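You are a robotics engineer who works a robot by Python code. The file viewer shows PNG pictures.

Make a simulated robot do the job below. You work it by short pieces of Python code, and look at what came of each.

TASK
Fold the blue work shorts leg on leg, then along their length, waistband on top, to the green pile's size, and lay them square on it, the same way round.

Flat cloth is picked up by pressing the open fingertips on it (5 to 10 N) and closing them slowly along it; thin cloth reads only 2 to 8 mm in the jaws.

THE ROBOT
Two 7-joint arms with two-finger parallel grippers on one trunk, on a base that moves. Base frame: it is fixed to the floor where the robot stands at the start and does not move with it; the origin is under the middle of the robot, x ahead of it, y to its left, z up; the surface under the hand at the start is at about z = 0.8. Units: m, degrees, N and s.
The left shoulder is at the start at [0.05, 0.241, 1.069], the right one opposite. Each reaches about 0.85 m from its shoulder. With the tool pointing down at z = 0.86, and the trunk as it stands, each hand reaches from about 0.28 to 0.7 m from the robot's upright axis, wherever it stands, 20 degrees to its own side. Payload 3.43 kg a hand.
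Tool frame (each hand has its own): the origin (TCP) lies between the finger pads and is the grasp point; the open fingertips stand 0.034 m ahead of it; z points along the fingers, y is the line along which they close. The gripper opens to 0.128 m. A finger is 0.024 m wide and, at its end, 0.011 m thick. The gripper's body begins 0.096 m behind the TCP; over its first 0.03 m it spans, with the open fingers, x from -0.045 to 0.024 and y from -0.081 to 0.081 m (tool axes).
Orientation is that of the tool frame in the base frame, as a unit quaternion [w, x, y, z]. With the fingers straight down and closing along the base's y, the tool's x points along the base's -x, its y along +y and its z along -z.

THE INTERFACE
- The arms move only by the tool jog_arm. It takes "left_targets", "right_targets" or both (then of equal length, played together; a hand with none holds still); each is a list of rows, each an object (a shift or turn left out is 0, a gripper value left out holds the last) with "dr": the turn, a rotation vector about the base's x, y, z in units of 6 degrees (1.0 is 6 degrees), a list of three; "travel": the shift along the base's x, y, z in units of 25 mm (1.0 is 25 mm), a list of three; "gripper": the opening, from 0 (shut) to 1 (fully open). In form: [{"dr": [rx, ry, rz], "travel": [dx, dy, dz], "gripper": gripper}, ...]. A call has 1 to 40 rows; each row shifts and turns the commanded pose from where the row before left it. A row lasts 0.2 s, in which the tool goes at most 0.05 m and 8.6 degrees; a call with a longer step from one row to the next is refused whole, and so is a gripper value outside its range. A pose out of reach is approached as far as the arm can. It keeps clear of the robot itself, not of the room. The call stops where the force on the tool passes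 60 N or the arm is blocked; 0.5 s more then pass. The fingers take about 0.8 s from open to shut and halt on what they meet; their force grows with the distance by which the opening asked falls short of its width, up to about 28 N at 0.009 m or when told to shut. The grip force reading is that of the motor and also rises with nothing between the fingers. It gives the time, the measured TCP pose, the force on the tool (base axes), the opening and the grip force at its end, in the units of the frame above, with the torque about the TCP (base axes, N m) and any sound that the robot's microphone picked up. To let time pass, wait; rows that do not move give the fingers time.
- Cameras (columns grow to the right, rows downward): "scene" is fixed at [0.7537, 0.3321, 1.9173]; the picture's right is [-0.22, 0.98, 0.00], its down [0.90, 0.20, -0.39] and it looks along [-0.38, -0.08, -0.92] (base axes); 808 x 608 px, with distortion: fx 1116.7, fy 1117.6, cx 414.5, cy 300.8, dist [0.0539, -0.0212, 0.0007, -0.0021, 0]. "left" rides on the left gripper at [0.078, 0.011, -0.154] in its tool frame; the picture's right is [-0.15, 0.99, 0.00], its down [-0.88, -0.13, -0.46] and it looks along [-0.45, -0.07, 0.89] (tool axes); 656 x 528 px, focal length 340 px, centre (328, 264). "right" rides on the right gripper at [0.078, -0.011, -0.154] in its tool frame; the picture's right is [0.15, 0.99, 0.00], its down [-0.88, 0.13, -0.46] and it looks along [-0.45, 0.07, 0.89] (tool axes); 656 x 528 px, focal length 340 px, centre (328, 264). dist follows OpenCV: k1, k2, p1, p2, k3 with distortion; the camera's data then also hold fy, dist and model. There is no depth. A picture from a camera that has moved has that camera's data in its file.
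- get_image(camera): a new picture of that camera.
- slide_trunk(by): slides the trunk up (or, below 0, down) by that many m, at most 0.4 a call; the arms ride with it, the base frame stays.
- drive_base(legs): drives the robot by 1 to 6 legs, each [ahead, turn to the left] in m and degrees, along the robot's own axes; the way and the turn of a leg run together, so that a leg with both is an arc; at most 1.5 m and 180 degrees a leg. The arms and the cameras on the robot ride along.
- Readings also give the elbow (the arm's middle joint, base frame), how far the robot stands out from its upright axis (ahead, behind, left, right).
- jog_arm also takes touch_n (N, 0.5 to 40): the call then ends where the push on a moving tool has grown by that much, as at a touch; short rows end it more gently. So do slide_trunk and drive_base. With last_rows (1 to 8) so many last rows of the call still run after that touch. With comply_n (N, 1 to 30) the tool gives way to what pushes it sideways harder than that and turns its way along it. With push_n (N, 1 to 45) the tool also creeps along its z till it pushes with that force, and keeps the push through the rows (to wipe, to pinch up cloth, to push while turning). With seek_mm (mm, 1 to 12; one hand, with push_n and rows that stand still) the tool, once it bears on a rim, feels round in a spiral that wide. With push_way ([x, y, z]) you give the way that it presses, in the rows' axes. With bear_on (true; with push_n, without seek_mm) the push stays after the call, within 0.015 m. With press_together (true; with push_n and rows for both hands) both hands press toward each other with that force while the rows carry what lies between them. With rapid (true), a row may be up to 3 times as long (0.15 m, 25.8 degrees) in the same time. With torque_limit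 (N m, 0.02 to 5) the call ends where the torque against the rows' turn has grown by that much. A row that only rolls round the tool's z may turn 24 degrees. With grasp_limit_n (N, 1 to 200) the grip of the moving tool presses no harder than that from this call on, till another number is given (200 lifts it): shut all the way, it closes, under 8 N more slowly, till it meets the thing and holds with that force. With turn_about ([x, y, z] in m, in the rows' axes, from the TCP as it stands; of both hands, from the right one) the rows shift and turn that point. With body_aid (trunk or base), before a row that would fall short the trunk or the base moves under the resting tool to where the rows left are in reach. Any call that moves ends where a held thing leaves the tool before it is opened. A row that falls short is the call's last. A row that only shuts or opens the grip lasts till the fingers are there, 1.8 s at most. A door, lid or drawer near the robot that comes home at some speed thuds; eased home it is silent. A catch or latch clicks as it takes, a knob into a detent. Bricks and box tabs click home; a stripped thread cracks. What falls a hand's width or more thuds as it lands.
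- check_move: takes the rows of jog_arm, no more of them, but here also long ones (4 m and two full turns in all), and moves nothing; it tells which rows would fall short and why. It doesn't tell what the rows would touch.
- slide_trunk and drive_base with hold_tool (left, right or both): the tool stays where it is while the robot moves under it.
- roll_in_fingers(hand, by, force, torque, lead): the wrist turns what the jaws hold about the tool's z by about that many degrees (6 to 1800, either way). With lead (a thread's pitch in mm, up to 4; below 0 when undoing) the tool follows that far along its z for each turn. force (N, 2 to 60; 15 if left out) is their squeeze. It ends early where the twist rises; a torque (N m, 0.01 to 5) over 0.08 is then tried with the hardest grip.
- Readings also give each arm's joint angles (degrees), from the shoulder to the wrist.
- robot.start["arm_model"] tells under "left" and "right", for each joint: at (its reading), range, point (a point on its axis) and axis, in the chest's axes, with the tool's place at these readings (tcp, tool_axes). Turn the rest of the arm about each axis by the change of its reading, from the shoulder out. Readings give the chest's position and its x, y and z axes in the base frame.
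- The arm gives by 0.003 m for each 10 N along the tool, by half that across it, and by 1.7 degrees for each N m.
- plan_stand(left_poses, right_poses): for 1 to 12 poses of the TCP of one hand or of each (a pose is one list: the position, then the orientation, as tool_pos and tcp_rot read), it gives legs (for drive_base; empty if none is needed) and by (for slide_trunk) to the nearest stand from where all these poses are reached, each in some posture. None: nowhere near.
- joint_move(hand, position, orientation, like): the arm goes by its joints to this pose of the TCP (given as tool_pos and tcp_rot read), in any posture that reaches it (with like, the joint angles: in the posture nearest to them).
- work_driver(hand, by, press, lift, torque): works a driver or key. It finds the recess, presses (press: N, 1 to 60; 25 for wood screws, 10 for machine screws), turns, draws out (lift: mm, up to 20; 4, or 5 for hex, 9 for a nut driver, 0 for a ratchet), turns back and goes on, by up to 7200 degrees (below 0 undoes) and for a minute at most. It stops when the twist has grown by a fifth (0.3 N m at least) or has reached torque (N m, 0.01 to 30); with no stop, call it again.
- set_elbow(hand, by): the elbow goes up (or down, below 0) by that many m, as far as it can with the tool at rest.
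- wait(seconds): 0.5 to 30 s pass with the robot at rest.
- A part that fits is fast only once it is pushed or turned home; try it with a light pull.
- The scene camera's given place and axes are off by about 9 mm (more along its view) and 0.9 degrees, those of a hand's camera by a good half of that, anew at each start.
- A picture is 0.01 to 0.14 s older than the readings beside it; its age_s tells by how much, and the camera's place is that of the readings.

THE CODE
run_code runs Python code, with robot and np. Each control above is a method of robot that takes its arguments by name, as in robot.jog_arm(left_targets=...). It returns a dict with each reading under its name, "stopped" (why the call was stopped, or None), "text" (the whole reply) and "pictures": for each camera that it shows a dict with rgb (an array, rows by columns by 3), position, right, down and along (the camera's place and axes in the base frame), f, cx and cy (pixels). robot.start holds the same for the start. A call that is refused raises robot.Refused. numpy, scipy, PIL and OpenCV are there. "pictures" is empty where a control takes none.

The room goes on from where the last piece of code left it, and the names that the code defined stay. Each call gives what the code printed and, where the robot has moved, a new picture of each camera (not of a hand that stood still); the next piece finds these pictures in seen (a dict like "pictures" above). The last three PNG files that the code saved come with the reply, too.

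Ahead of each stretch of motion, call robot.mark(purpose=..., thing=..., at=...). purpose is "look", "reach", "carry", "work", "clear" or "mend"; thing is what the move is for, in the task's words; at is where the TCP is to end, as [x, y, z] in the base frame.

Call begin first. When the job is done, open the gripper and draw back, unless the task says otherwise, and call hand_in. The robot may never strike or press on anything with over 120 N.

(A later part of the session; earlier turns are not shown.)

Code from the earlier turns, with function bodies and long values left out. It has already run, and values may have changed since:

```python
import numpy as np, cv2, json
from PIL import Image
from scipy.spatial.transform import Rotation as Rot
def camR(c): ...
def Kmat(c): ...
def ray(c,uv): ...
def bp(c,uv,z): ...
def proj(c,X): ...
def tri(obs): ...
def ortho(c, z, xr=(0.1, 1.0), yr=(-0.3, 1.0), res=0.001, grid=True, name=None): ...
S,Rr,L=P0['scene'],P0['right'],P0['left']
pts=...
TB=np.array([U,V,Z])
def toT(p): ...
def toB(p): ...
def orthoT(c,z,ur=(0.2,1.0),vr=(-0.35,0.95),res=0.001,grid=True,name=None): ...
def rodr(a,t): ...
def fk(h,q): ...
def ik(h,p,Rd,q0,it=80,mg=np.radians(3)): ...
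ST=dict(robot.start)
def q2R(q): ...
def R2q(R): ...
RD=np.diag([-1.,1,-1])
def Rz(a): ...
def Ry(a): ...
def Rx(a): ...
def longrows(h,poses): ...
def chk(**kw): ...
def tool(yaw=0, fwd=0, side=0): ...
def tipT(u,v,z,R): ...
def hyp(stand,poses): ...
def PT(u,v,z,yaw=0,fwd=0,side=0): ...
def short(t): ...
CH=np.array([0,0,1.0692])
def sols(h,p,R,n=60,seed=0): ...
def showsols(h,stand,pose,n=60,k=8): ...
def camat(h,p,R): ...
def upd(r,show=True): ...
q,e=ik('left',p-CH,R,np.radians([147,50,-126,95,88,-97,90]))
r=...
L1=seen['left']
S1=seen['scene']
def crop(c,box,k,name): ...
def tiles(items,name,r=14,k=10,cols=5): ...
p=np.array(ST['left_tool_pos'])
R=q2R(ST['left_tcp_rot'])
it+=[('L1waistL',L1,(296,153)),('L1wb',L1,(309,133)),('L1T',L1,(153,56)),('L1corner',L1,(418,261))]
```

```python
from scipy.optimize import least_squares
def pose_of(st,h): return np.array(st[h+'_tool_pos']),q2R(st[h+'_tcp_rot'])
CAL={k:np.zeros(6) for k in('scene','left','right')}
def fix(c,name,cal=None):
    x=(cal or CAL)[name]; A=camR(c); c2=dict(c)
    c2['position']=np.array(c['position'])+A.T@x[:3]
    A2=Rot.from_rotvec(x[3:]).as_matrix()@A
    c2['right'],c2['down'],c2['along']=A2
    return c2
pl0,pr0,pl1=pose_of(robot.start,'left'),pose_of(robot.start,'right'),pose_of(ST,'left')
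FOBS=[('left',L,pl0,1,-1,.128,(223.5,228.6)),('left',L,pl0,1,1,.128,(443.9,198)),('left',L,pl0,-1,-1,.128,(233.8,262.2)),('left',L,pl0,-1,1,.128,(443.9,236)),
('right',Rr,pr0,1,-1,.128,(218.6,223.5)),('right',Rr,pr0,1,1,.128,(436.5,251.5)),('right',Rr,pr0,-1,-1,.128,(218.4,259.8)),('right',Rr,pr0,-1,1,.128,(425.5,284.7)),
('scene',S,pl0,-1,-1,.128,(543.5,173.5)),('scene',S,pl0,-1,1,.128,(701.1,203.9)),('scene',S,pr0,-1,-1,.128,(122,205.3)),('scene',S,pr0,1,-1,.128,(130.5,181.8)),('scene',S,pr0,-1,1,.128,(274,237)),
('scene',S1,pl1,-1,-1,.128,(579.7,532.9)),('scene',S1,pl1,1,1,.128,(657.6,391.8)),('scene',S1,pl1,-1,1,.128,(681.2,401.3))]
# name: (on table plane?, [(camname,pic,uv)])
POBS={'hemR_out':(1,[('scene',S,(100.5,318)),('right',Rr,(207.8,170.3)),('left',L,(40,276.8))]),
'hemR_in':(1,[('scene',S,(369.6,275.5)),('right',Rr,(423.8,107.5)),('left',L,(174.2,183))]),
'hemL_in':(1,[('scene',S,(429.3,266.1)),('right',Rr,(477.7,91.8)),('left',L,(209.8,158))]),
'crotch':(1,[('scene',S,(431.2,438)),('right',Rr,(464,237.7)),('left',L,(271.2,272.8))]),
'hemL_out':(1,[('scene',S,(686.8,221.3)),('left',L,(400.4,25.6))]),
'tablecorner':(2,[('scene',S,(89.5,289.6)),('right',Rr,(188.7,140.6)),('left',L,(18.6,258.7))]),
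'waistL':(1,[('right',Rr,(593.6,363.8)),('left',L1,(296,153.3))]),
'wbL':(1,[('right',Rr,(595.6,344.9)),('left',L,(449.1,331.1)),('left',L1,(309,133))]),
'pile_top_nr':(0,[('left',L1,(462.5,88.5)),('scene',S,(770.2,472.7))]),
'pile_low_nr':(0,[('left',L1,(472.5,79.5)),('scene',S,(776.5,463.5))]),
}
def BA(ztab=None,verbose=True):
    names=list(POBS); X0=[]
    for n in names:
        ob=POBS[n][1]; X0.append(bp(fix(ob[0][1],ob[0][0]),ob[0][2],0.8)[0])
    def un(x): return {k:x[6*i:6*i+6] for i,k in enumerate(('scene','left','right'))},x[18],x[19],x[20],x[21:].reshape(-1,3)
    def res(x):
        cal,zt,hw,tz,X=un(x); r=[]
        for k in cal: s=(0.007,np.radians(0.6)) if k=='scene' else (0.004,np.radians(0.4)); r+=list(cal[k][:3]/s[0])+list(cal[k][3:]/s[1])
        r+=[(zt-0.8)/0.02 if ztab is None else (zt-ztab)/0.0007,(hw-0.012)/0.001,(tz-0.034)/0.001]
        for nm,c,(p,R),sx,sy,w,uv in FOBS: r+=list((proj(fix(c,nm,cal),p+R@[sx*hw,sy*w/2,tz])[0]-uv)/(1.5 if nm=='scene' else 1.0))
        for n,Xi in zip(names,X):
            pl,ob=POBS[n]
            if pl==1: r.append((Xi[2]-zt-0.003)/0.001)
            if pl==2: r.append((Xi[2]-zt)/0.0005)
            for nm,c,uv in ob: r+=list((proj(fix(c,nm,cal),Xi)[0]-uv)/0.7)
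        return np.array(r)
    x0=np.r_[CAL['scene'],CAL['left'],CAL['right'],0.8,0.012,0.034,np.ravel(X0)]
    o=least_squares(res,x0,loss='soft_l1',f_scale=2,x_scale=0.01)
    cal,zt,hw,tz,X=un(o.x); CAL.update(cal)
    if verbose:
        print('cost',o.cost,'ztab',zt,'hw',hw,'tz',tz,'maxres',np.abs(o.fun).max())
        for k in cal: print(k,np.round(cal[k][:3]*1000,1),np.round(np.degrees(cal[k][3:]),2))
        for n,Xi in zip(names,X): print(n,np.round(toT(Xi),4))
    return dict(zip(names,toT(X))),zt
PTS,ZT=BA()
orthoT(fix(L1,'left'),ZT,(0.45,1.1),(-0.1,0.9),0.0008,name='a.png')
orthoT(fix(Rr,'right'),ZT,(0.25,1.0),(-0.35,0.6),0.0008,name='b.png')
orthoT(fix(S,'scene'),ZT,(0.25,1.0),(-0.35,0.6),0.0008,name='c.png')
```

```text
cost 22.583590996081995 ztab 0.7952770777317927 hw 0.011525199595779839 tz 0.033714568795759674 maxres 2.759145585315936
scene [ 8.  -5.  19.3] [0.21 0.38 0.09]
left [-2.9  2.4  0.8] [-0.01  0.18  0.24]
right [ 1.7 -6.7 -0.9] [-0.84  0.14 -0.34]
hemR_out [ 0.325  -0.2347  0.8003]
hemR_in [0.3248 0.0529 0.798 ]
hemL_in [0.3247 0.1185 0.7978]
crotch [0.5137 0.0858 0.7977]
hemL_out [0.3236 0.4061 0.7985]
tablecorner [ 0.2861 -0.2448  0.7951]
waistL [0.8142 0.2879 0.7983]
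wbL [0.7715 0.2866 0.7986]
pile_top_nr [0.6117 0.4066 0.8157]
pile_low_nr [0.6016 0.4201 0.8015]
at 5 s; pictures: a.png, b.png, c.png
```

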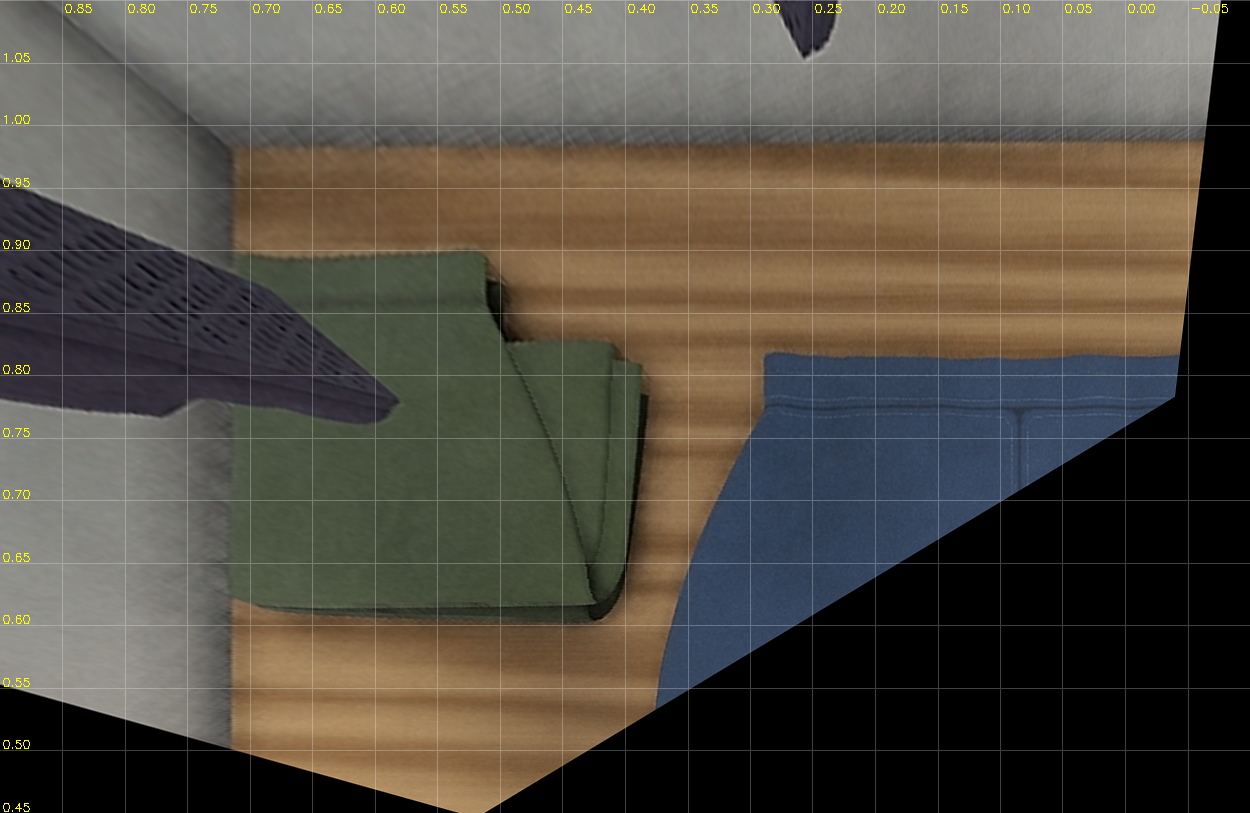

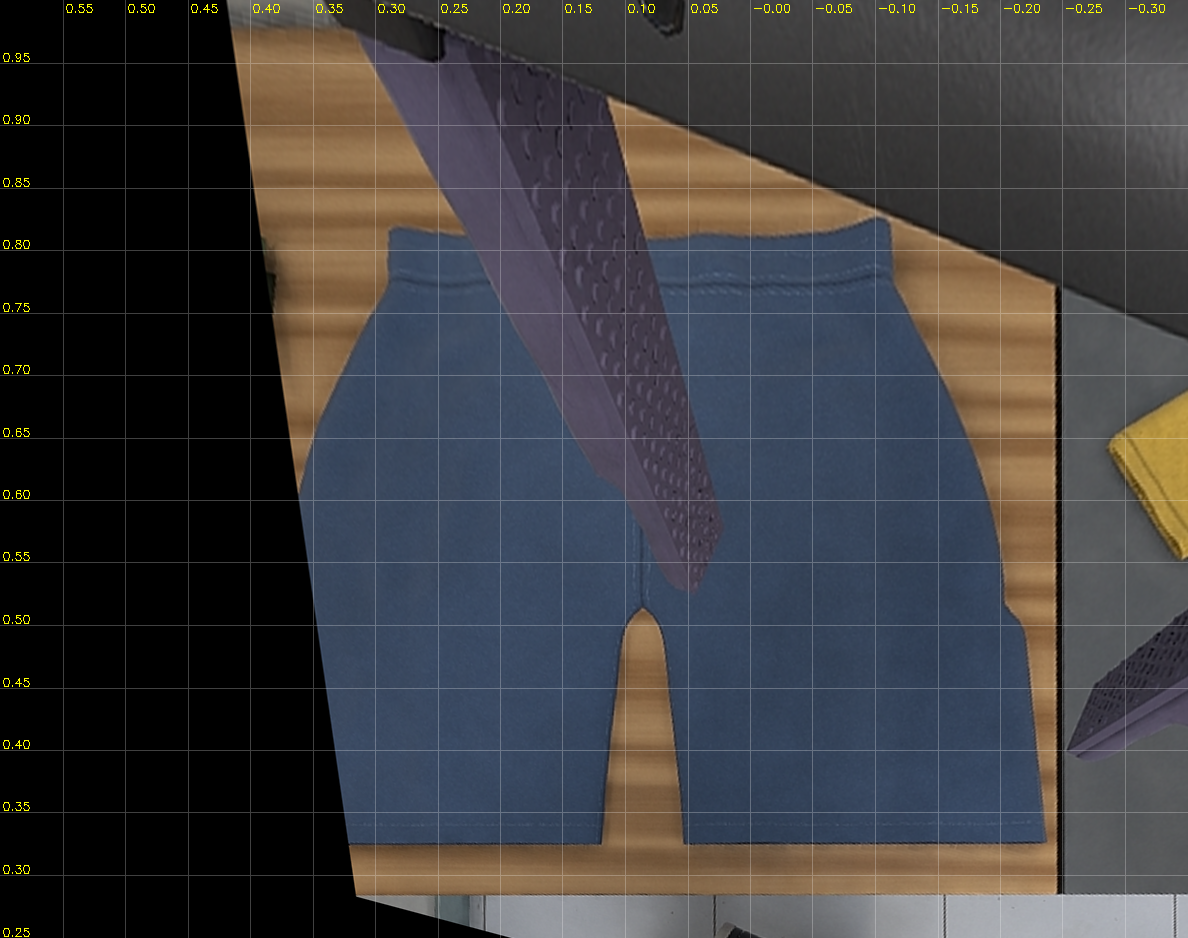

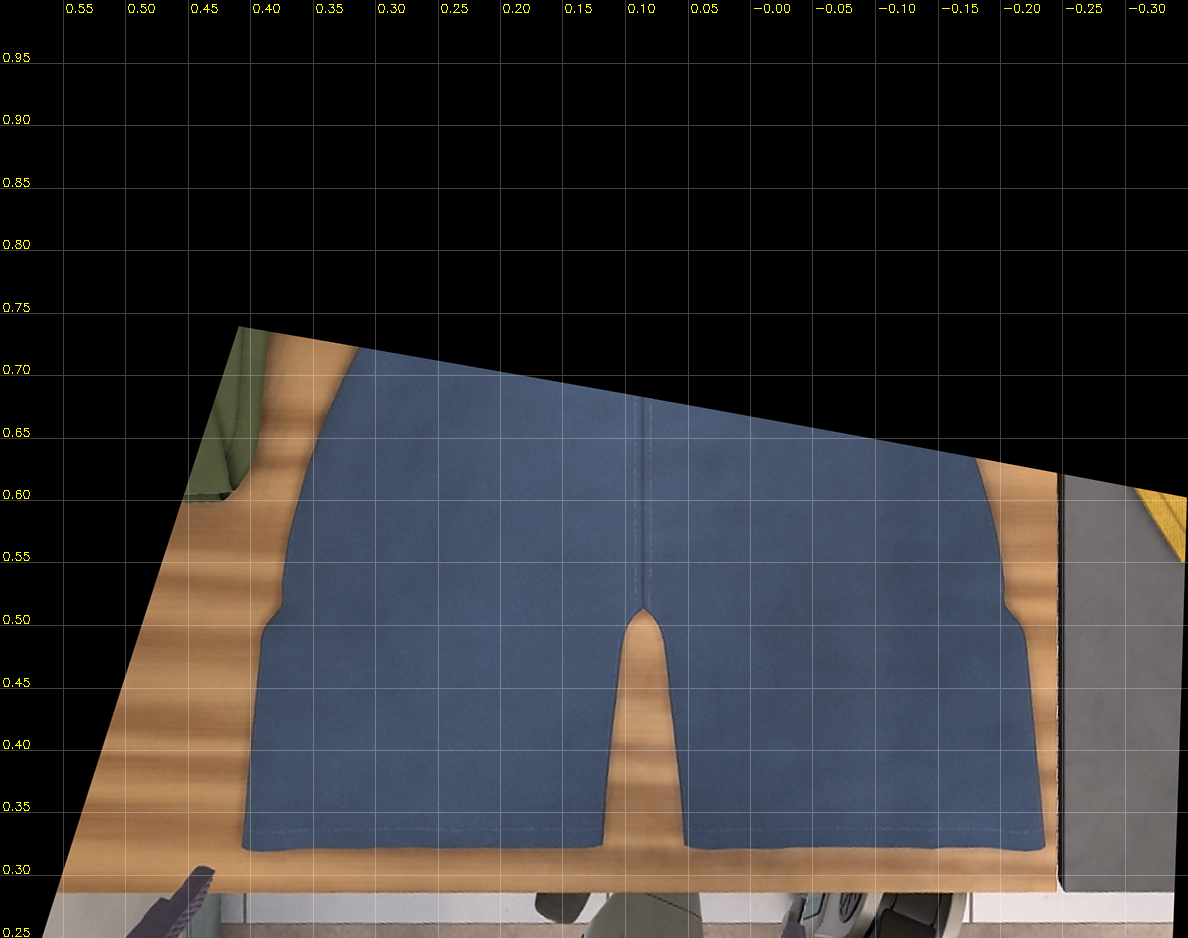

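```python
def PB(x,y,z,yaw=0,fwd=0): return (np.array([x,y,z]),Rz(yaw)@Ry(-fwd)@RD)
zt=0.797
for dz in(0.0,0.08):
  for st in[(0.07,0.11,22,dz),(0.07,0.11,28,dz),(0.06,0.15,18,dz)]:
    for Lb in[PB(0.58,0.22,1.12,30,30),PB(0.56,0.22,1.2,30,30),PB(0.56,0.26,1.25,30,35)]:
        Rp=hyp(st,[PT(0.40,0.15,0.95),PT(0.345,0.385,0.86),PT(0.345,0.385,zt)])
        print(st,Lb[0],short(chk(left=[(np.array(ST['left_tool_pos']),q2R(ST['left_tcp_rot'])),Lb,Lb],right=Rp)))
```

```text
(0.07, 0.11, 22, 0.0) [0.58 0.22 1.12] OK
(0.07, 0.11, 22, 0.0) [0.56 0.22 1.2 ] OK
(0.07, 0.11, 22, 0.0) [0.56 0.26 1.25] OK
(0.07, 0.11, 28, 0.0) [0.58 0.22 1.12] OK
(0.07, 0.11, 28, 0.0) [0.56 0.22 1.2 ] OK
(0.07, 0.11, 28, 0.0) [0.56 0.26 1.25] OK
(0.06, 0.15, 18, 0.0) [0.58 0.22 1.12] OK
(0.06, 0.15, 18, 0.0) [0.56 0.22 1.2 ] OK
(0.06, 0.15, 18, 0.0) [0.56 0.26 1.25] OK
(0.07, 0.11, 22, 0.08) [0.58 0.22 1.12] OK
(0.07, 0.11, 22, 0.08) [0.56 0.22 1.2 ] OK
(0.07, 0.11, 22, 0.08) [0.56 0.26 1.25] OK
(0.07, 0.11, 28, 0.08) [0.58 0.22 1.12] OK
(0.07, 0.11, 28, 0.08) [0.56 0.22 1.2 ] OK
(0.07, 0.11, 28, 0.08) [0.56 0.26 1.25] OK
(0.06, 0.15, 18, 0.08) [0.58 0.22 1.12] OK
(0.06, 0.15, 18, 0.08) [0.56 0.22 1.2 ] OK
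(0.06, 0.15, 18, 0.08) [0.56 0.26 1.25] OK
at 5 s; pictures: scene
```

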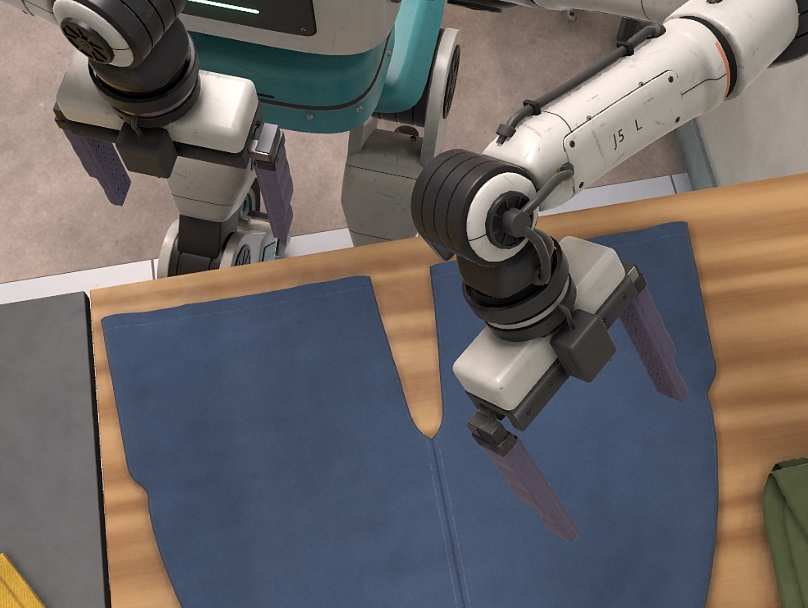

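```python
for dz in(0.0,0.08):
  for st in[(0.07,0.11,-25,dz),(0.07,0.11,-32,dz),(0.07,0.15,-35,dz)]:
    for tl in(28,35):
        Lp=[PT(0.72,0.27,1.0,fwd=tl),PT(0.795,0.27,zt,fwd=tl),PT(0.795,0.18,0.9,fwd=tl),PT(0.795,0.086,0.98,fwd=tl),PT(0.795,0.0,0.9,fwd=tl),PT(0.795,-0.10,0.81,fwd=tl),PT(0.795,-0.14,0.81,fwd=tl)]
        Rp=[PT(0.44,0.05,1.0),PT(0.44,0.05,1.0),PT(0.39,0.06,1.04,side=15),PT(0.345,0.05,1.07,side=30),PT(0.345,-0.07,0.97,side=35),PT(0.345,-0.22,0.83,side=40),PT(0.345,-0.26,0.83,side=40)]
        print(st,tl,short(chk(left=hyp(st,Lp),right=hyp(st,Rp))))
```

```text
(0.07, 0.11, -25, 0.0) 28 left hand would fall short: row 7 (row 7: the arm is stretched; short by 0.034 m and 0.0 degrees)
(0.07, 0.11, -25, 0.0) 35 left hand would fall short: row 7 (row 7: the arm is stretched; short by 0.008 m and 0.0 degrees)
(0.07, 0.11, -32, 0.0) 28 OK
(0.07, 0.11, -32, 0.0) 35 OK
(0.07, 0.15, -35, 0.0) 28 left hand would fall short: row 7 (row 7: the arm is stretched; short by 0.013 m and 0.0 degrees)
right hand would fall short: row 7 (row 7: joint 6, 7 at its end (1 is at the shoulder); short by 0.027 m and 0.0 degrees; another p
(0.07, 0.15, -35, 0.0) 35 right hand would fall short: row 7 (row 7: joint 6, 7 at its end (1 is at the shoulder); short by 0.027 m and 0.0 degrees; another posture of the arm reaches the last pose; with body_aid the robot looks for a place from which the 
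(0.07, 0.11, -25, 0.08) 28 left hand would fall short: row 6, 7 (row 6: the arm is stretched; short by 0.007 m and 0.0 degrees)
right hand would fall short: row 7 (row 7: joint 7 at its end (1 is at the shoulder); short by 0.019 m and 0.0 degrees; another p
(0.07, 0.11, -25, 0.08) 35 left hand would fall short: row 7 (row 7: the arm is stretched; short by 0.021 m and 0.0 degrees)
right hand would fall short: row 7 (row 7: joint 7 at its end (1 is at the shoulder); short by 0.019 m and 0.0 degrees; another post
(0.07, 0.11, -32, 0.08) 28 right hand would fall short: row 7 (row 7: joint 7 at its end (1 is at the shoulder); short by 0.032 m and 0.0 degrees; another posture of the arm reaches the last pose; with body_aid the robot looks for a place from which the row
(0.07, 0.11, -32, 0.08) 35 right hand would fall short: row 7 (row 7: joint 7 at its end (1 is at the shoulder); short by 0.032 m and 0.0 degrees; another posture of the arm reaches the last pose; with body_aid the robot looks for a place from which the row
(0.07, 0.15, -35, 0.08) 28 left hand would fall short: row 7 (row 7: joint 4 at its end (1 is at the shoulder); short by 0.025 m and 0.0 degrees)
right hand would fall short: row 6, 7 (row 6: joint 7 at its end (1 is at the shoulder); short by 0.034 m and 1
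(0.07, 0.15, -35, 0.08) 35 left hand would fall short: row 7 (row 7: the arm is stretched; short by 0.004 m and 0.0 degrees; the last pose is in reach with the trunk moved by -0.05 m; with body_aid the robot looks for a place from which the rows are in reac
at 5 s; pictures: scene
```

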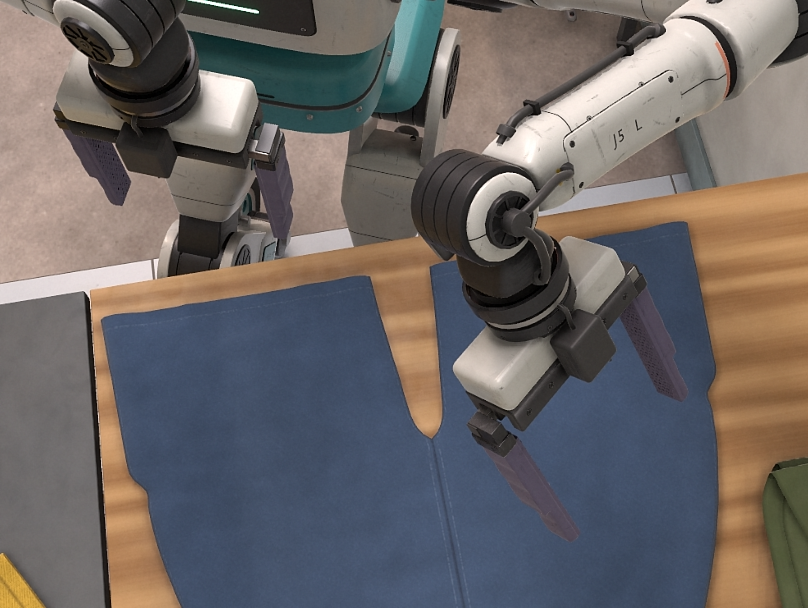

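```python
from scipy.interpolate import PchipInterpolator
from scipy.spatial.transform import Slerp
def cur(h): return pose_of(ST,h)
def B(pose): return (toB(pose[0]),TB.T@pose[1])
def curT(h):
    p,R=cur(h); return toT(p),TB@R
def tipof(h):
    p,R=curT(h); return p+0.034*R[:,2]
def sample(h,way,n,ts=None,g=None,ease=True):
    W=[cur(h)]+list(way); P=np.array([w[0] for w in W]); RR=Rot.from_matrix([w[1] for w in W])
    if ts is None:
        d=np.linalg.norm(np.diff(P,axis=0),axis=1)+0.2*(RR[1:]*RR[:-1].inv()).magnitude()+1e-6; ts=np.r_[0,np.cumsum(d)]/d.sum()
    else: ts=np.r_[0,ts]
    s=np.linspace(0,1,n+1)
    if ease: s=0.45*s+0.55*(0.5-0.5*np.cos(np.pi*s))
    s=np.clip(s,0,ts[-1])
    Ps=PchipInterpolator(ts,P)(s); Rs=Slerp(ts,RR)(s)
    rows=[]; g0=ST[h+'_width']/0.128
    for i in range(n):
        r=dict(travel=[float(a) for a in (Ps[i+1]-Ps[i])/0.025],dr=[float(a) for a in np.degrees((Rs[i+1]*Rs[i].inv()).as_rotvec())/6])
        if g is not None: r['gripper']=float(np.clip(g(s[i+1]) if callable(g) else g0+(g-g0)*min(1,s[i+1]*1.5),0,1))
        rows.append(r)
    return rows
def mx(rows): return round(max(np.linalg.norm(r['travel']) for r in rows)*0.025,3),round(max(np.linalg.norm(r['dr']) for r in rows)*6,1)
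def go(check=True,do=True,opts={},**kw):
    a={h+'_targets':v for h,v in kw.items()}
    print('steps',{h:mx(v) for h,v in kw.items()})
    if check:
        t=robot.check_move(**a)['text']
        if 'every row' not in t: print('NOT MOVED:',t); return None
    if not do: print('check ok'); return None
    r=robot.jog_arm(**a,**opts); upd(r); return r
st1=(0.07,0.11,22,0)
Rpre=hyp(st1,[PT(0.34,0.372,0.885)])[0]
Lpark=PB(0.58,0.20,1.14,25,30)
print(Rpre[0])
n=14
Rrows=sample('right',[(np.array([0.36,0.08,0.97]),Rz(-14)@RD),Rpre],n,g=0.05/0.128)
Lrows=sample('left',[(np.array([0.555,0.35,1.13]),Rz(48)@Ry(-33)@RD),Lpark],n,ts=[0.5,1],g=0.05/0.128)
robot.mark(purpose='reach',thing='blue work shorts',at=list(map(float,B(PT(0.34,0.372,0.797))[0])))
r=go(left=Lrows,right=Rrows)
```

```text
[0.34848657 0.14177839 0.919     ]
steps {'left': (np.float64(0.026), np.float64(4.3)), 'right': (np.float64(0.019), np.float64(2.1))}
stopped: None  t 8.2
 base T [0.    0.002] hd -23.0 chest z 1.069 out [0.62, 0.28, 0.42, 0.3]
  left tipT [ 0.6286 -0.0422  1.1104] z [ 0.5   0.02 -0.86] y [-0.03  1.    0.01] w 0.0501 gf 0.1 F [1.5 1.9 1.3] 
      q [133.4, 24.2, -107.5, 73.5, 98.4, -93.0, 68.0] elbowT [0.38 0.22 1.26]
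  right tipT [ 0.3762 -0.0058  0.8848] z [-0.  0. -1.] y [ 0.71  0.71 -0.  ] w 0.0501 gf 0.1 F [-0.5  0.1  1.6] 
      q [123.5, -14.5, -107.6, 79.7, -51.5, 73.8, -74.8] elbowT [ 0.22 -0.25  1.23]
at 8 s; pictures: scene, right, left
```

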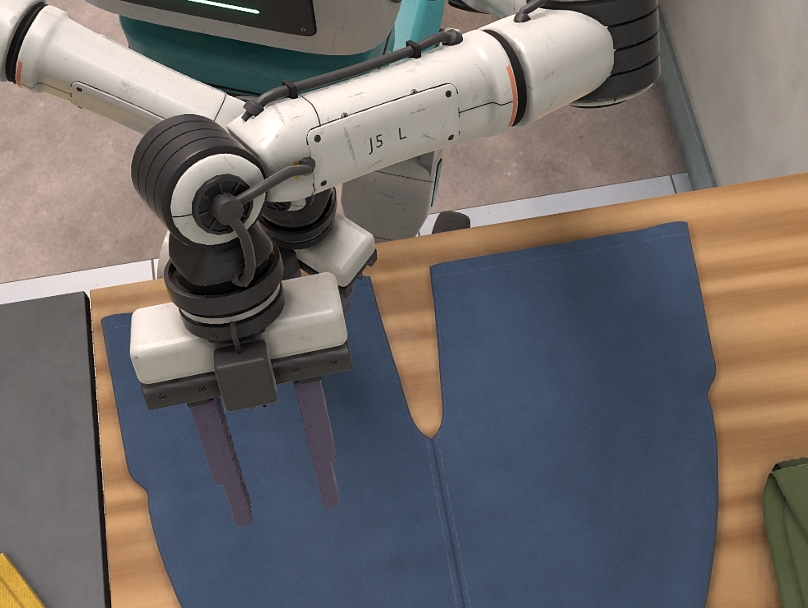

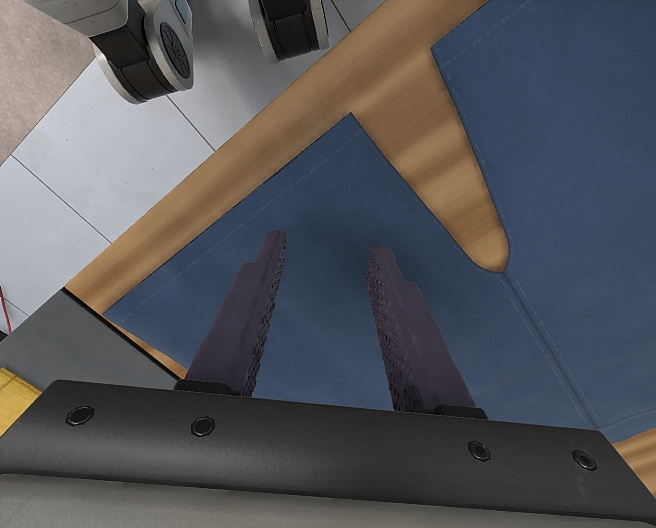

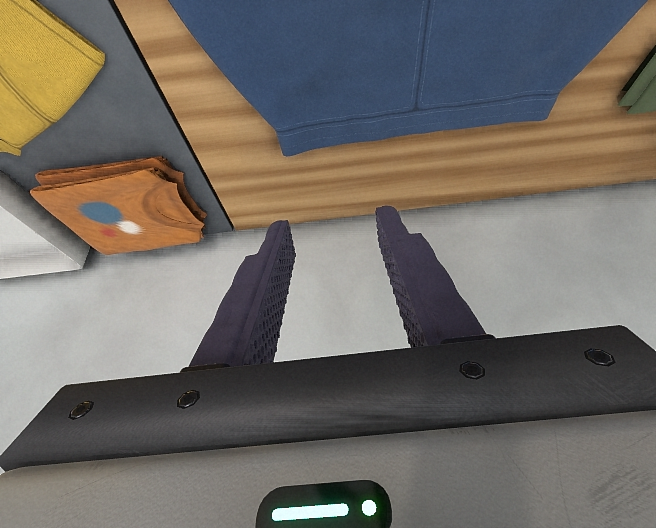

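```python
S2,R2,L2=seen['scene'],seen['right'],seen['left']; st_2=dict(ST)
r=upd(robot.drive_base(legs=[[-0.08,0],[0,58]]))
print(r['text'][:300])
```

```text
stopped: None  t 12.8
 base T [-0.073  0.033] hd 35.0 chest z 1.07 out [0.62, 0.28, 0.42, 0.3]
  left tipT [0.2944 0.5425 1.1101] z [ 0.25  0.43 -0.87] y [-0.86  0.5   0.  ] w 0.0501 gf 0.0 F [-0.9  0.9  1.8] 
      q [133.3, 24.5, -107.4, 73.8, 98.2, -92.8, 68.1] elbowT [-0.06  0.47  1.26]
  right tipT [0.1294 0.3472 0.8847] z [ 0. -0. -1.] y [-0.22  0.97 -0.  ] w 0.0501 gf 0.0 F [-0.8  1.   2.4] 
      q [114.6, -12.5, -98.6, 80.0, -63.7, 81.5, -69.3] elbowT [0.28 0.09 1.19]
t: 12.8
left_tool_pos: [0.057, 0.5975, 1.1395]
left_tcp_rot: [0.193, -0.638, 0.725, 0.173]
left_force: [-1.2, 0.5, 1.8]
left_torque: [-0.37, -0.13, -0.14]
left_width: 0.0501
left_gripper_force: 0.0
left_joint angles: [133.3, 24.5, -107.4, 73.8, 98.2, -92.8, 68.1]
left_elbow: [-0.239, 0.412, 1.264]
r
at 13 s; pictures: scene, right, left
```

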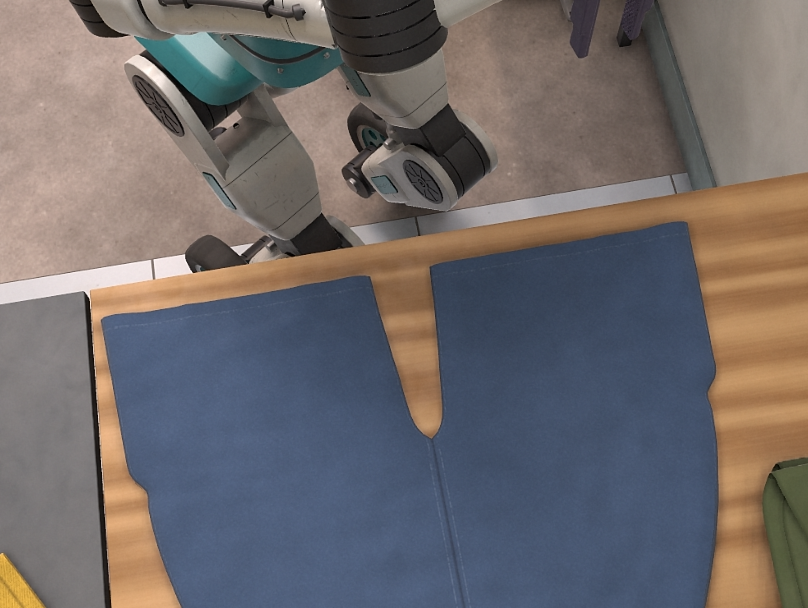

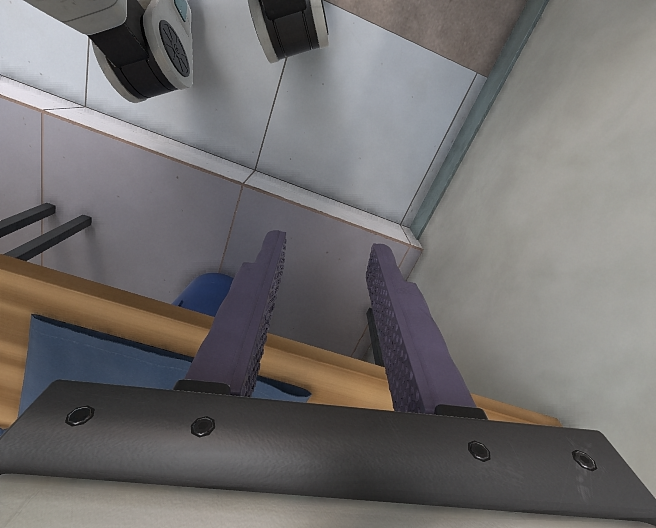

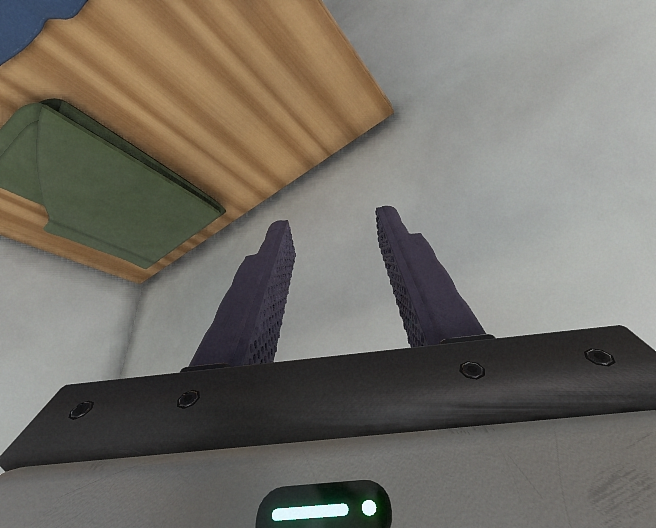

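```python
S3,R3,L3=seen['scene'],seen['right'],seen['left']; st_3=dict(ST)
c=fix(R3,'right')
print('cam',toT(c['position']))
for n,uv,z in[('strip near',(255,170),0),('strip near',(86,106),0),('strip near',(401,224),0),('strip far',(243,183),0),('strip far',(243,183),0.05),('strip far',(243,183),0.1),('leg1',(52,209),0),('leg2',(88,221),0),('leg3',(370,310),0),('blue',(215,274),0),('skirt',(412,230),0),('tile/carpet',(478,74),0)]:
    print(n,np.round(toT(bp(c,uv,z)[0]),3))
crop(R3,(0,230,400,440),4,'a.png'); crop(L3,(0,80,260,300),5,'b.png'); crop(R3,(0,50,460,380),3,'c.png')
```

```text
cam [0.0486348  0.31803755 1.06854251]
strip near [0.325 0.178 0.   ]
strip near [ 0.324 -0.321  0.   ]
strip near [0.322 0.678 0.   ]
strip far [0.377 0.154 0.   ]
strip far [0.362 0.161 0.05 ]
strip far [0.347 0.169 0.1  ]
leg1 [ 0.683 -0.407  0.   ]
leg2 [ 0.684 -0.294  0.   ]
leg3 [0.671 0.722 0.   ]
blue [0.729 0.142 0.   ]
skirt [0.328 0.721 0.   ]
tile/carpet [-0.145  0.681  0.   ]
at 13 s; pictures: a.png, b.png, c.png
```

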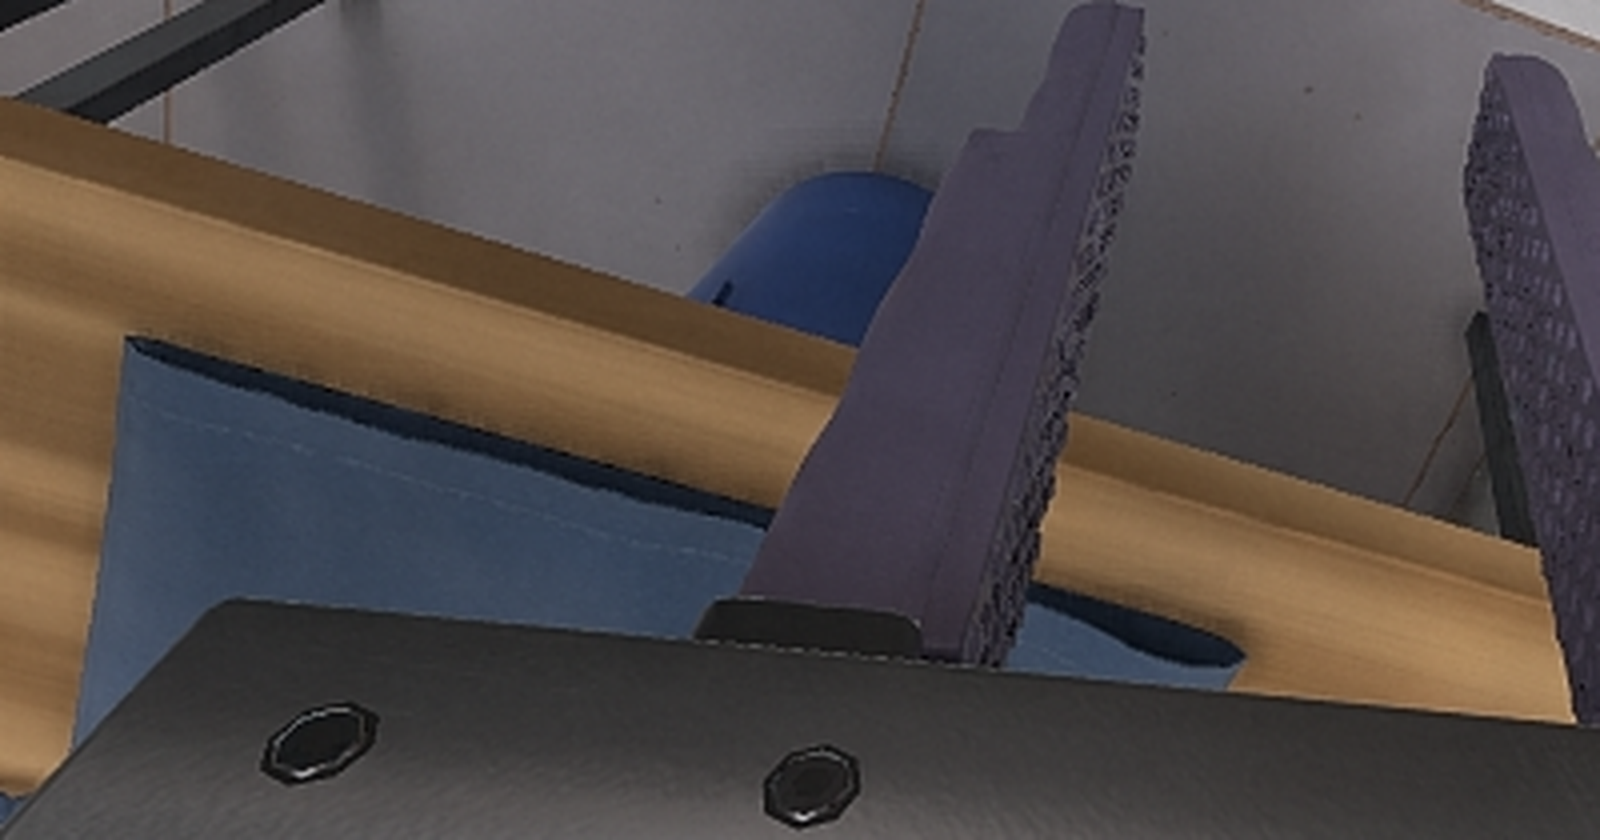

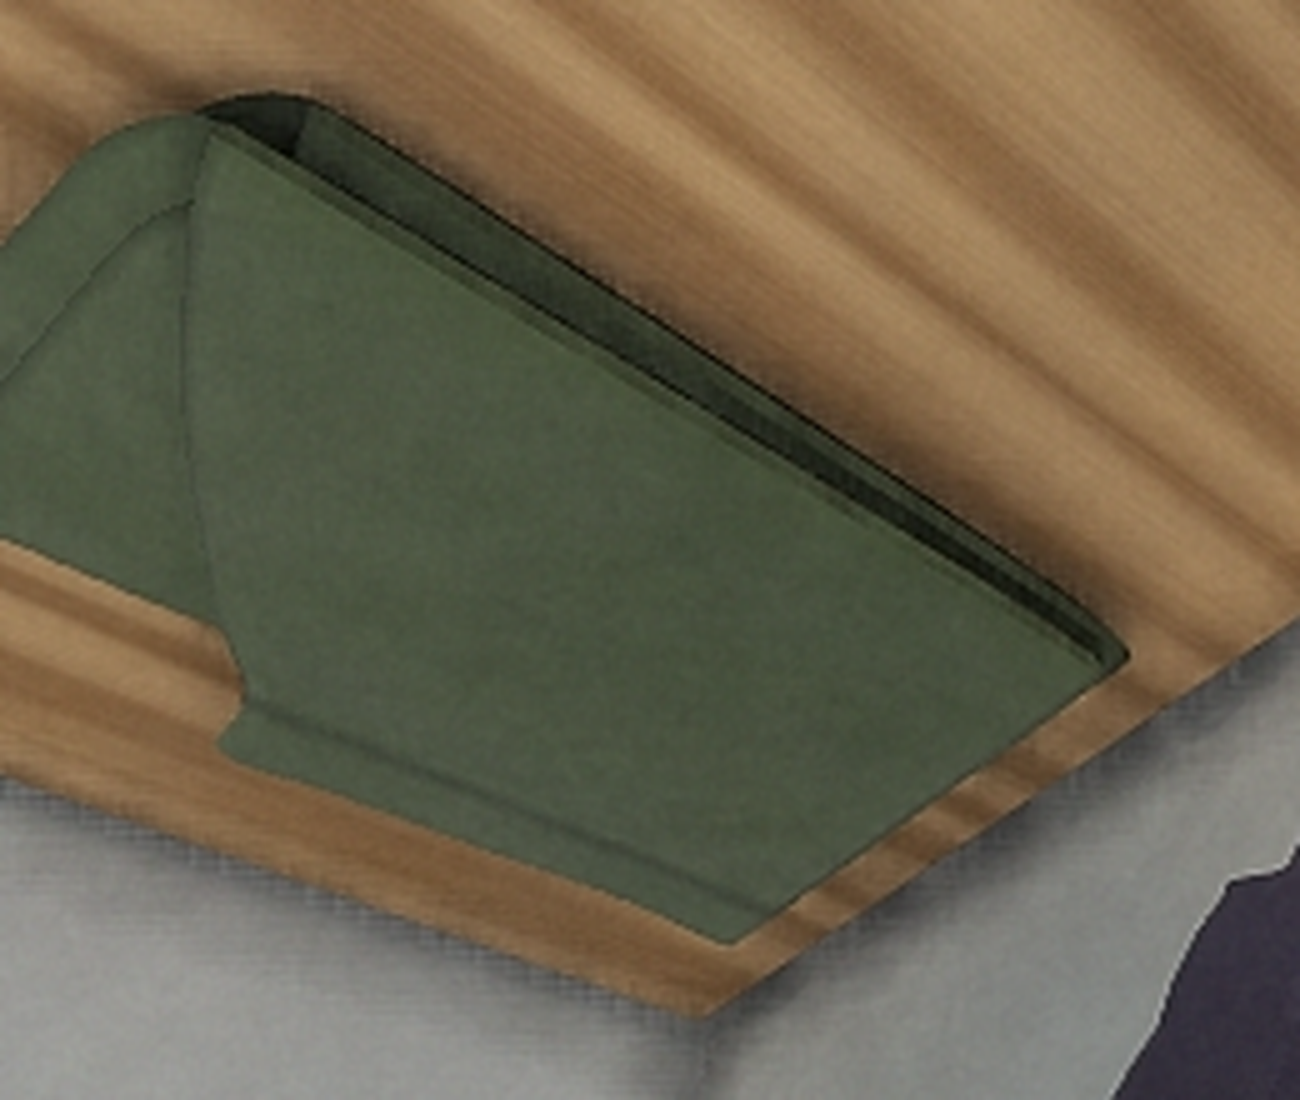

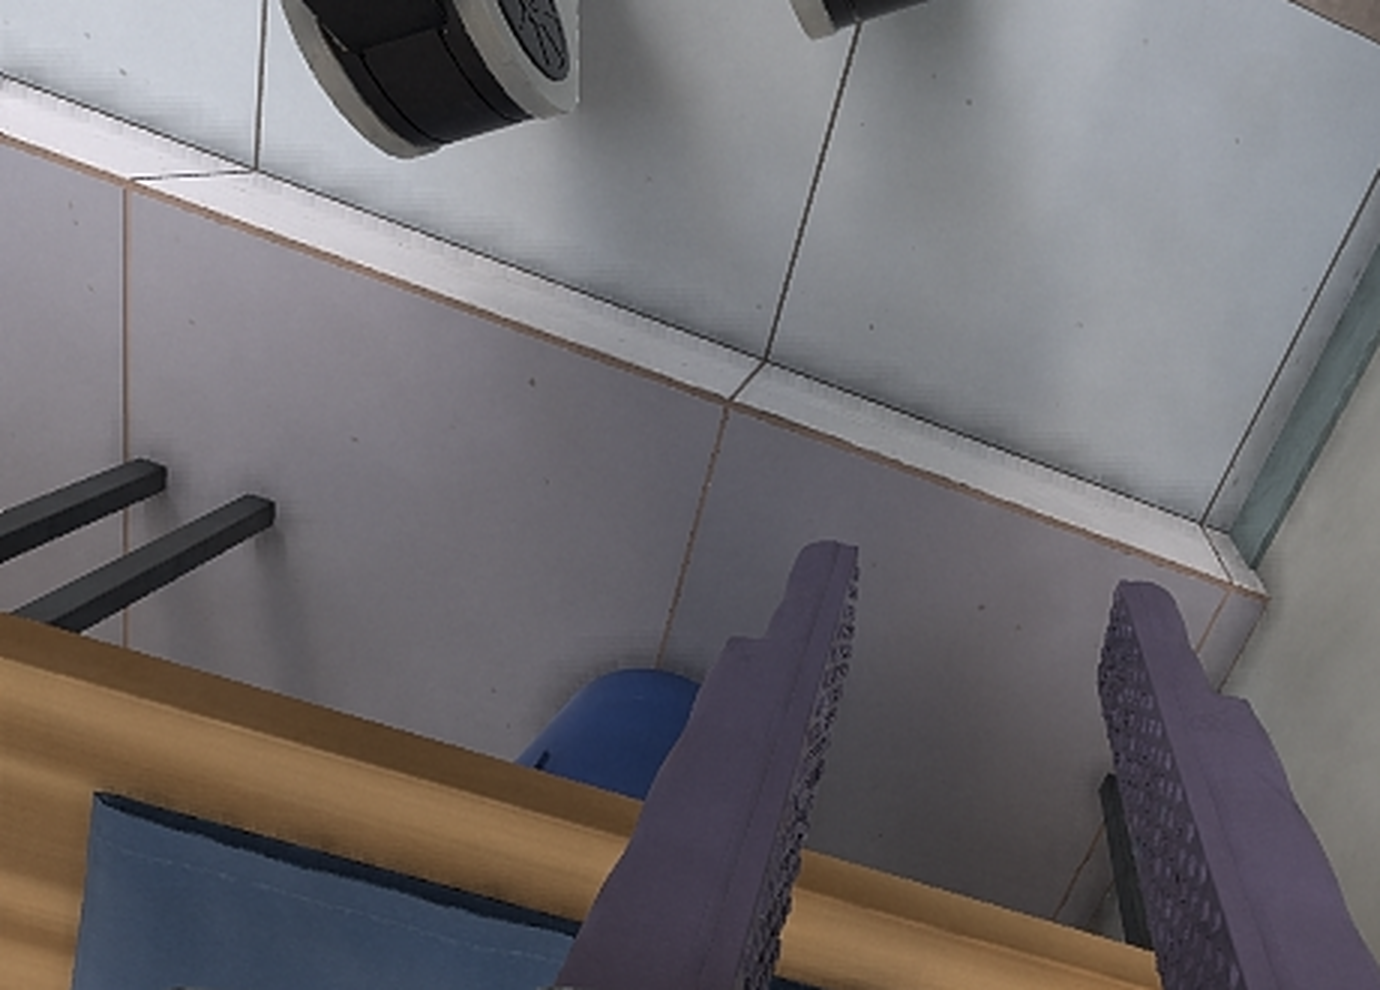

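```python
POBS['pile_top_nr']=(0,[('left',L1,(462,88.6)),('scene',S,(770.2,472.7)),('left',L3,(41.6,106.6))])
POBS['pile_low_nr']=(0,[('left',L1,(472.6,79.2)),('scene',S,(776.5,463.5)),('left',L3,(61.6,99.6))])
POBS['pile_top_nl']=(0,[('left',L1,(567.2,169.6)),('left',L3,(220.2,214.6))])
POBS['pile_top_fl']=(0,[('left',L1,(441.6,244)),('left',L3,(145.6,268.6))])
POBS['pile_waist_r']=(0,[('left',L1,(376,222.6)),('left',L3,(43.2,228.6))])
POBS['pile_seam_r']=(0,[('left',L1,(389.2,211)),('left',L3,(48.6,219.6))])
POBS['roomcorner']=(2,[('left',L1,(417,260.2)),('left',L3,(141,282.6))])
POBS['tablecorner'][1].append(('right',R2,(64.5,287.5)))
POBS['hemR_out'][1].append(('right',R2,(103.5,314)))
POBS['hemR_in'][1].append(('right',R2,(350.5,112)))
POBS['hemL_in'][1].extend([('right',R2,(429,47)),('right',R3,(31,314))])
POBS['crotch'][1].append(('right',R2,(502.5,271.5)))
POBS['waistL'][1].append(('left',L2,(547.5,119.5)))
POBS['wbL'][1].append(('left',L2,(558,94)))
POBS['waistT']=(0,[('left',L1,(152,57.5)),('left',L2,(416.5,111))])
POBS['waistR']=(0,[('left',L2,(284,156)),('right',Rr,(375,407.5))])
it=[(n[:9],c,uv) for n in POBS for nm,c,uv in POBS[n][1] if c in [] or any(c is k for k in (R2,R3,L2,L3))]
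tiles(it,'a.png',r=10,k=10,cols=7)
PTS,ZT=BA()
c=fix(S3,'scene'); x,y,hd=st_3['robot x, y, heading']
for n,uv,z in[('L caster',(352,180),0.08),('L caster',(352,180),0.2),('L wheel',(365,125),0.12),('R wheel',(207,250),0.12),('L knee',(465,185),0.4),('R hip',(158,100),0.71)]:
    p=bp(c,uv,z)[0]; print(n,np.round(Rz(-hd)@(p-[x,y,0]),3))
print('front-left table corner',toT(bp(fix(L3,'left'),(394,115),ZT)[0]))
orthoT(fix(L3,'left'),0.82,(0.5,1.0),(0.3,0.8),0.0006,name='b.png');orthoT(fix(L1,'left'),0.82,(0.5,1.0),(0.3,0.8),0.0006,name='c.png')
```

```text
cost 39.936429951860205 ztab 0.797881870392286 hw 0.0115645132240863 tz 0.033798474427907364 maxres 3.099276076709105
scene [ 9.2 -6.2 20.1] [0.3  0.45 0.08]
left [-2.6  1.1  1.2] [0.34 0.25 0.31]
right [ 1.6 -8.1 -1.7] [-0.48  0.11 -0.44]
hemR_out [ 0.327  -0.2341  0.8033]
hemR_in [0.3265 0.0526 0.8005]
hemL_in [0.3262 0.1179 0.8   ]
crotch [0.5147 0.0854 0.8004]
hemL_out [0.3253 0.4041 0.8011]
tablecorner [ 0.2879 -0.2443  0.7977]
waistL [0.8147 0.2885 0.8013]
wbL [0.7729 0.2862 0.8014]
pile_top_nr [0.6131 0.4044 0.8206]
pile_low_nr [0.6025 0.4176 0.8053]
pile_top_nl [0.6167 0.672  0.8232]
pile_top_fl [0.8758 0.6767 0.8199]
pile_waist_r [0.8761 0.4912 0.821 ]
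pile_seam_r [0.8352 0.487  0.8245]
roomcorner [0.9802 0.7163 0.7978]
waistT [0.7682 0.0883 0.8027]
waistR [ 0.8106 -0.1092  0.8123]
L caster [-0.071  0.097  0.08 ]
L caster [-0.019  0.057  0.2  ]
L wheel [-0.12  0.18  0.12]
R wheel [-0.134 -0.192  0.12 ]
L knee [0.196 0.104 0.4  ]
R hip [-0.049 -0.206  0.71 ]
front-left table corner [0.28848096 0.7180404  0.79788187]
at 13 s; pictures: a.png, b.png, c.png
```

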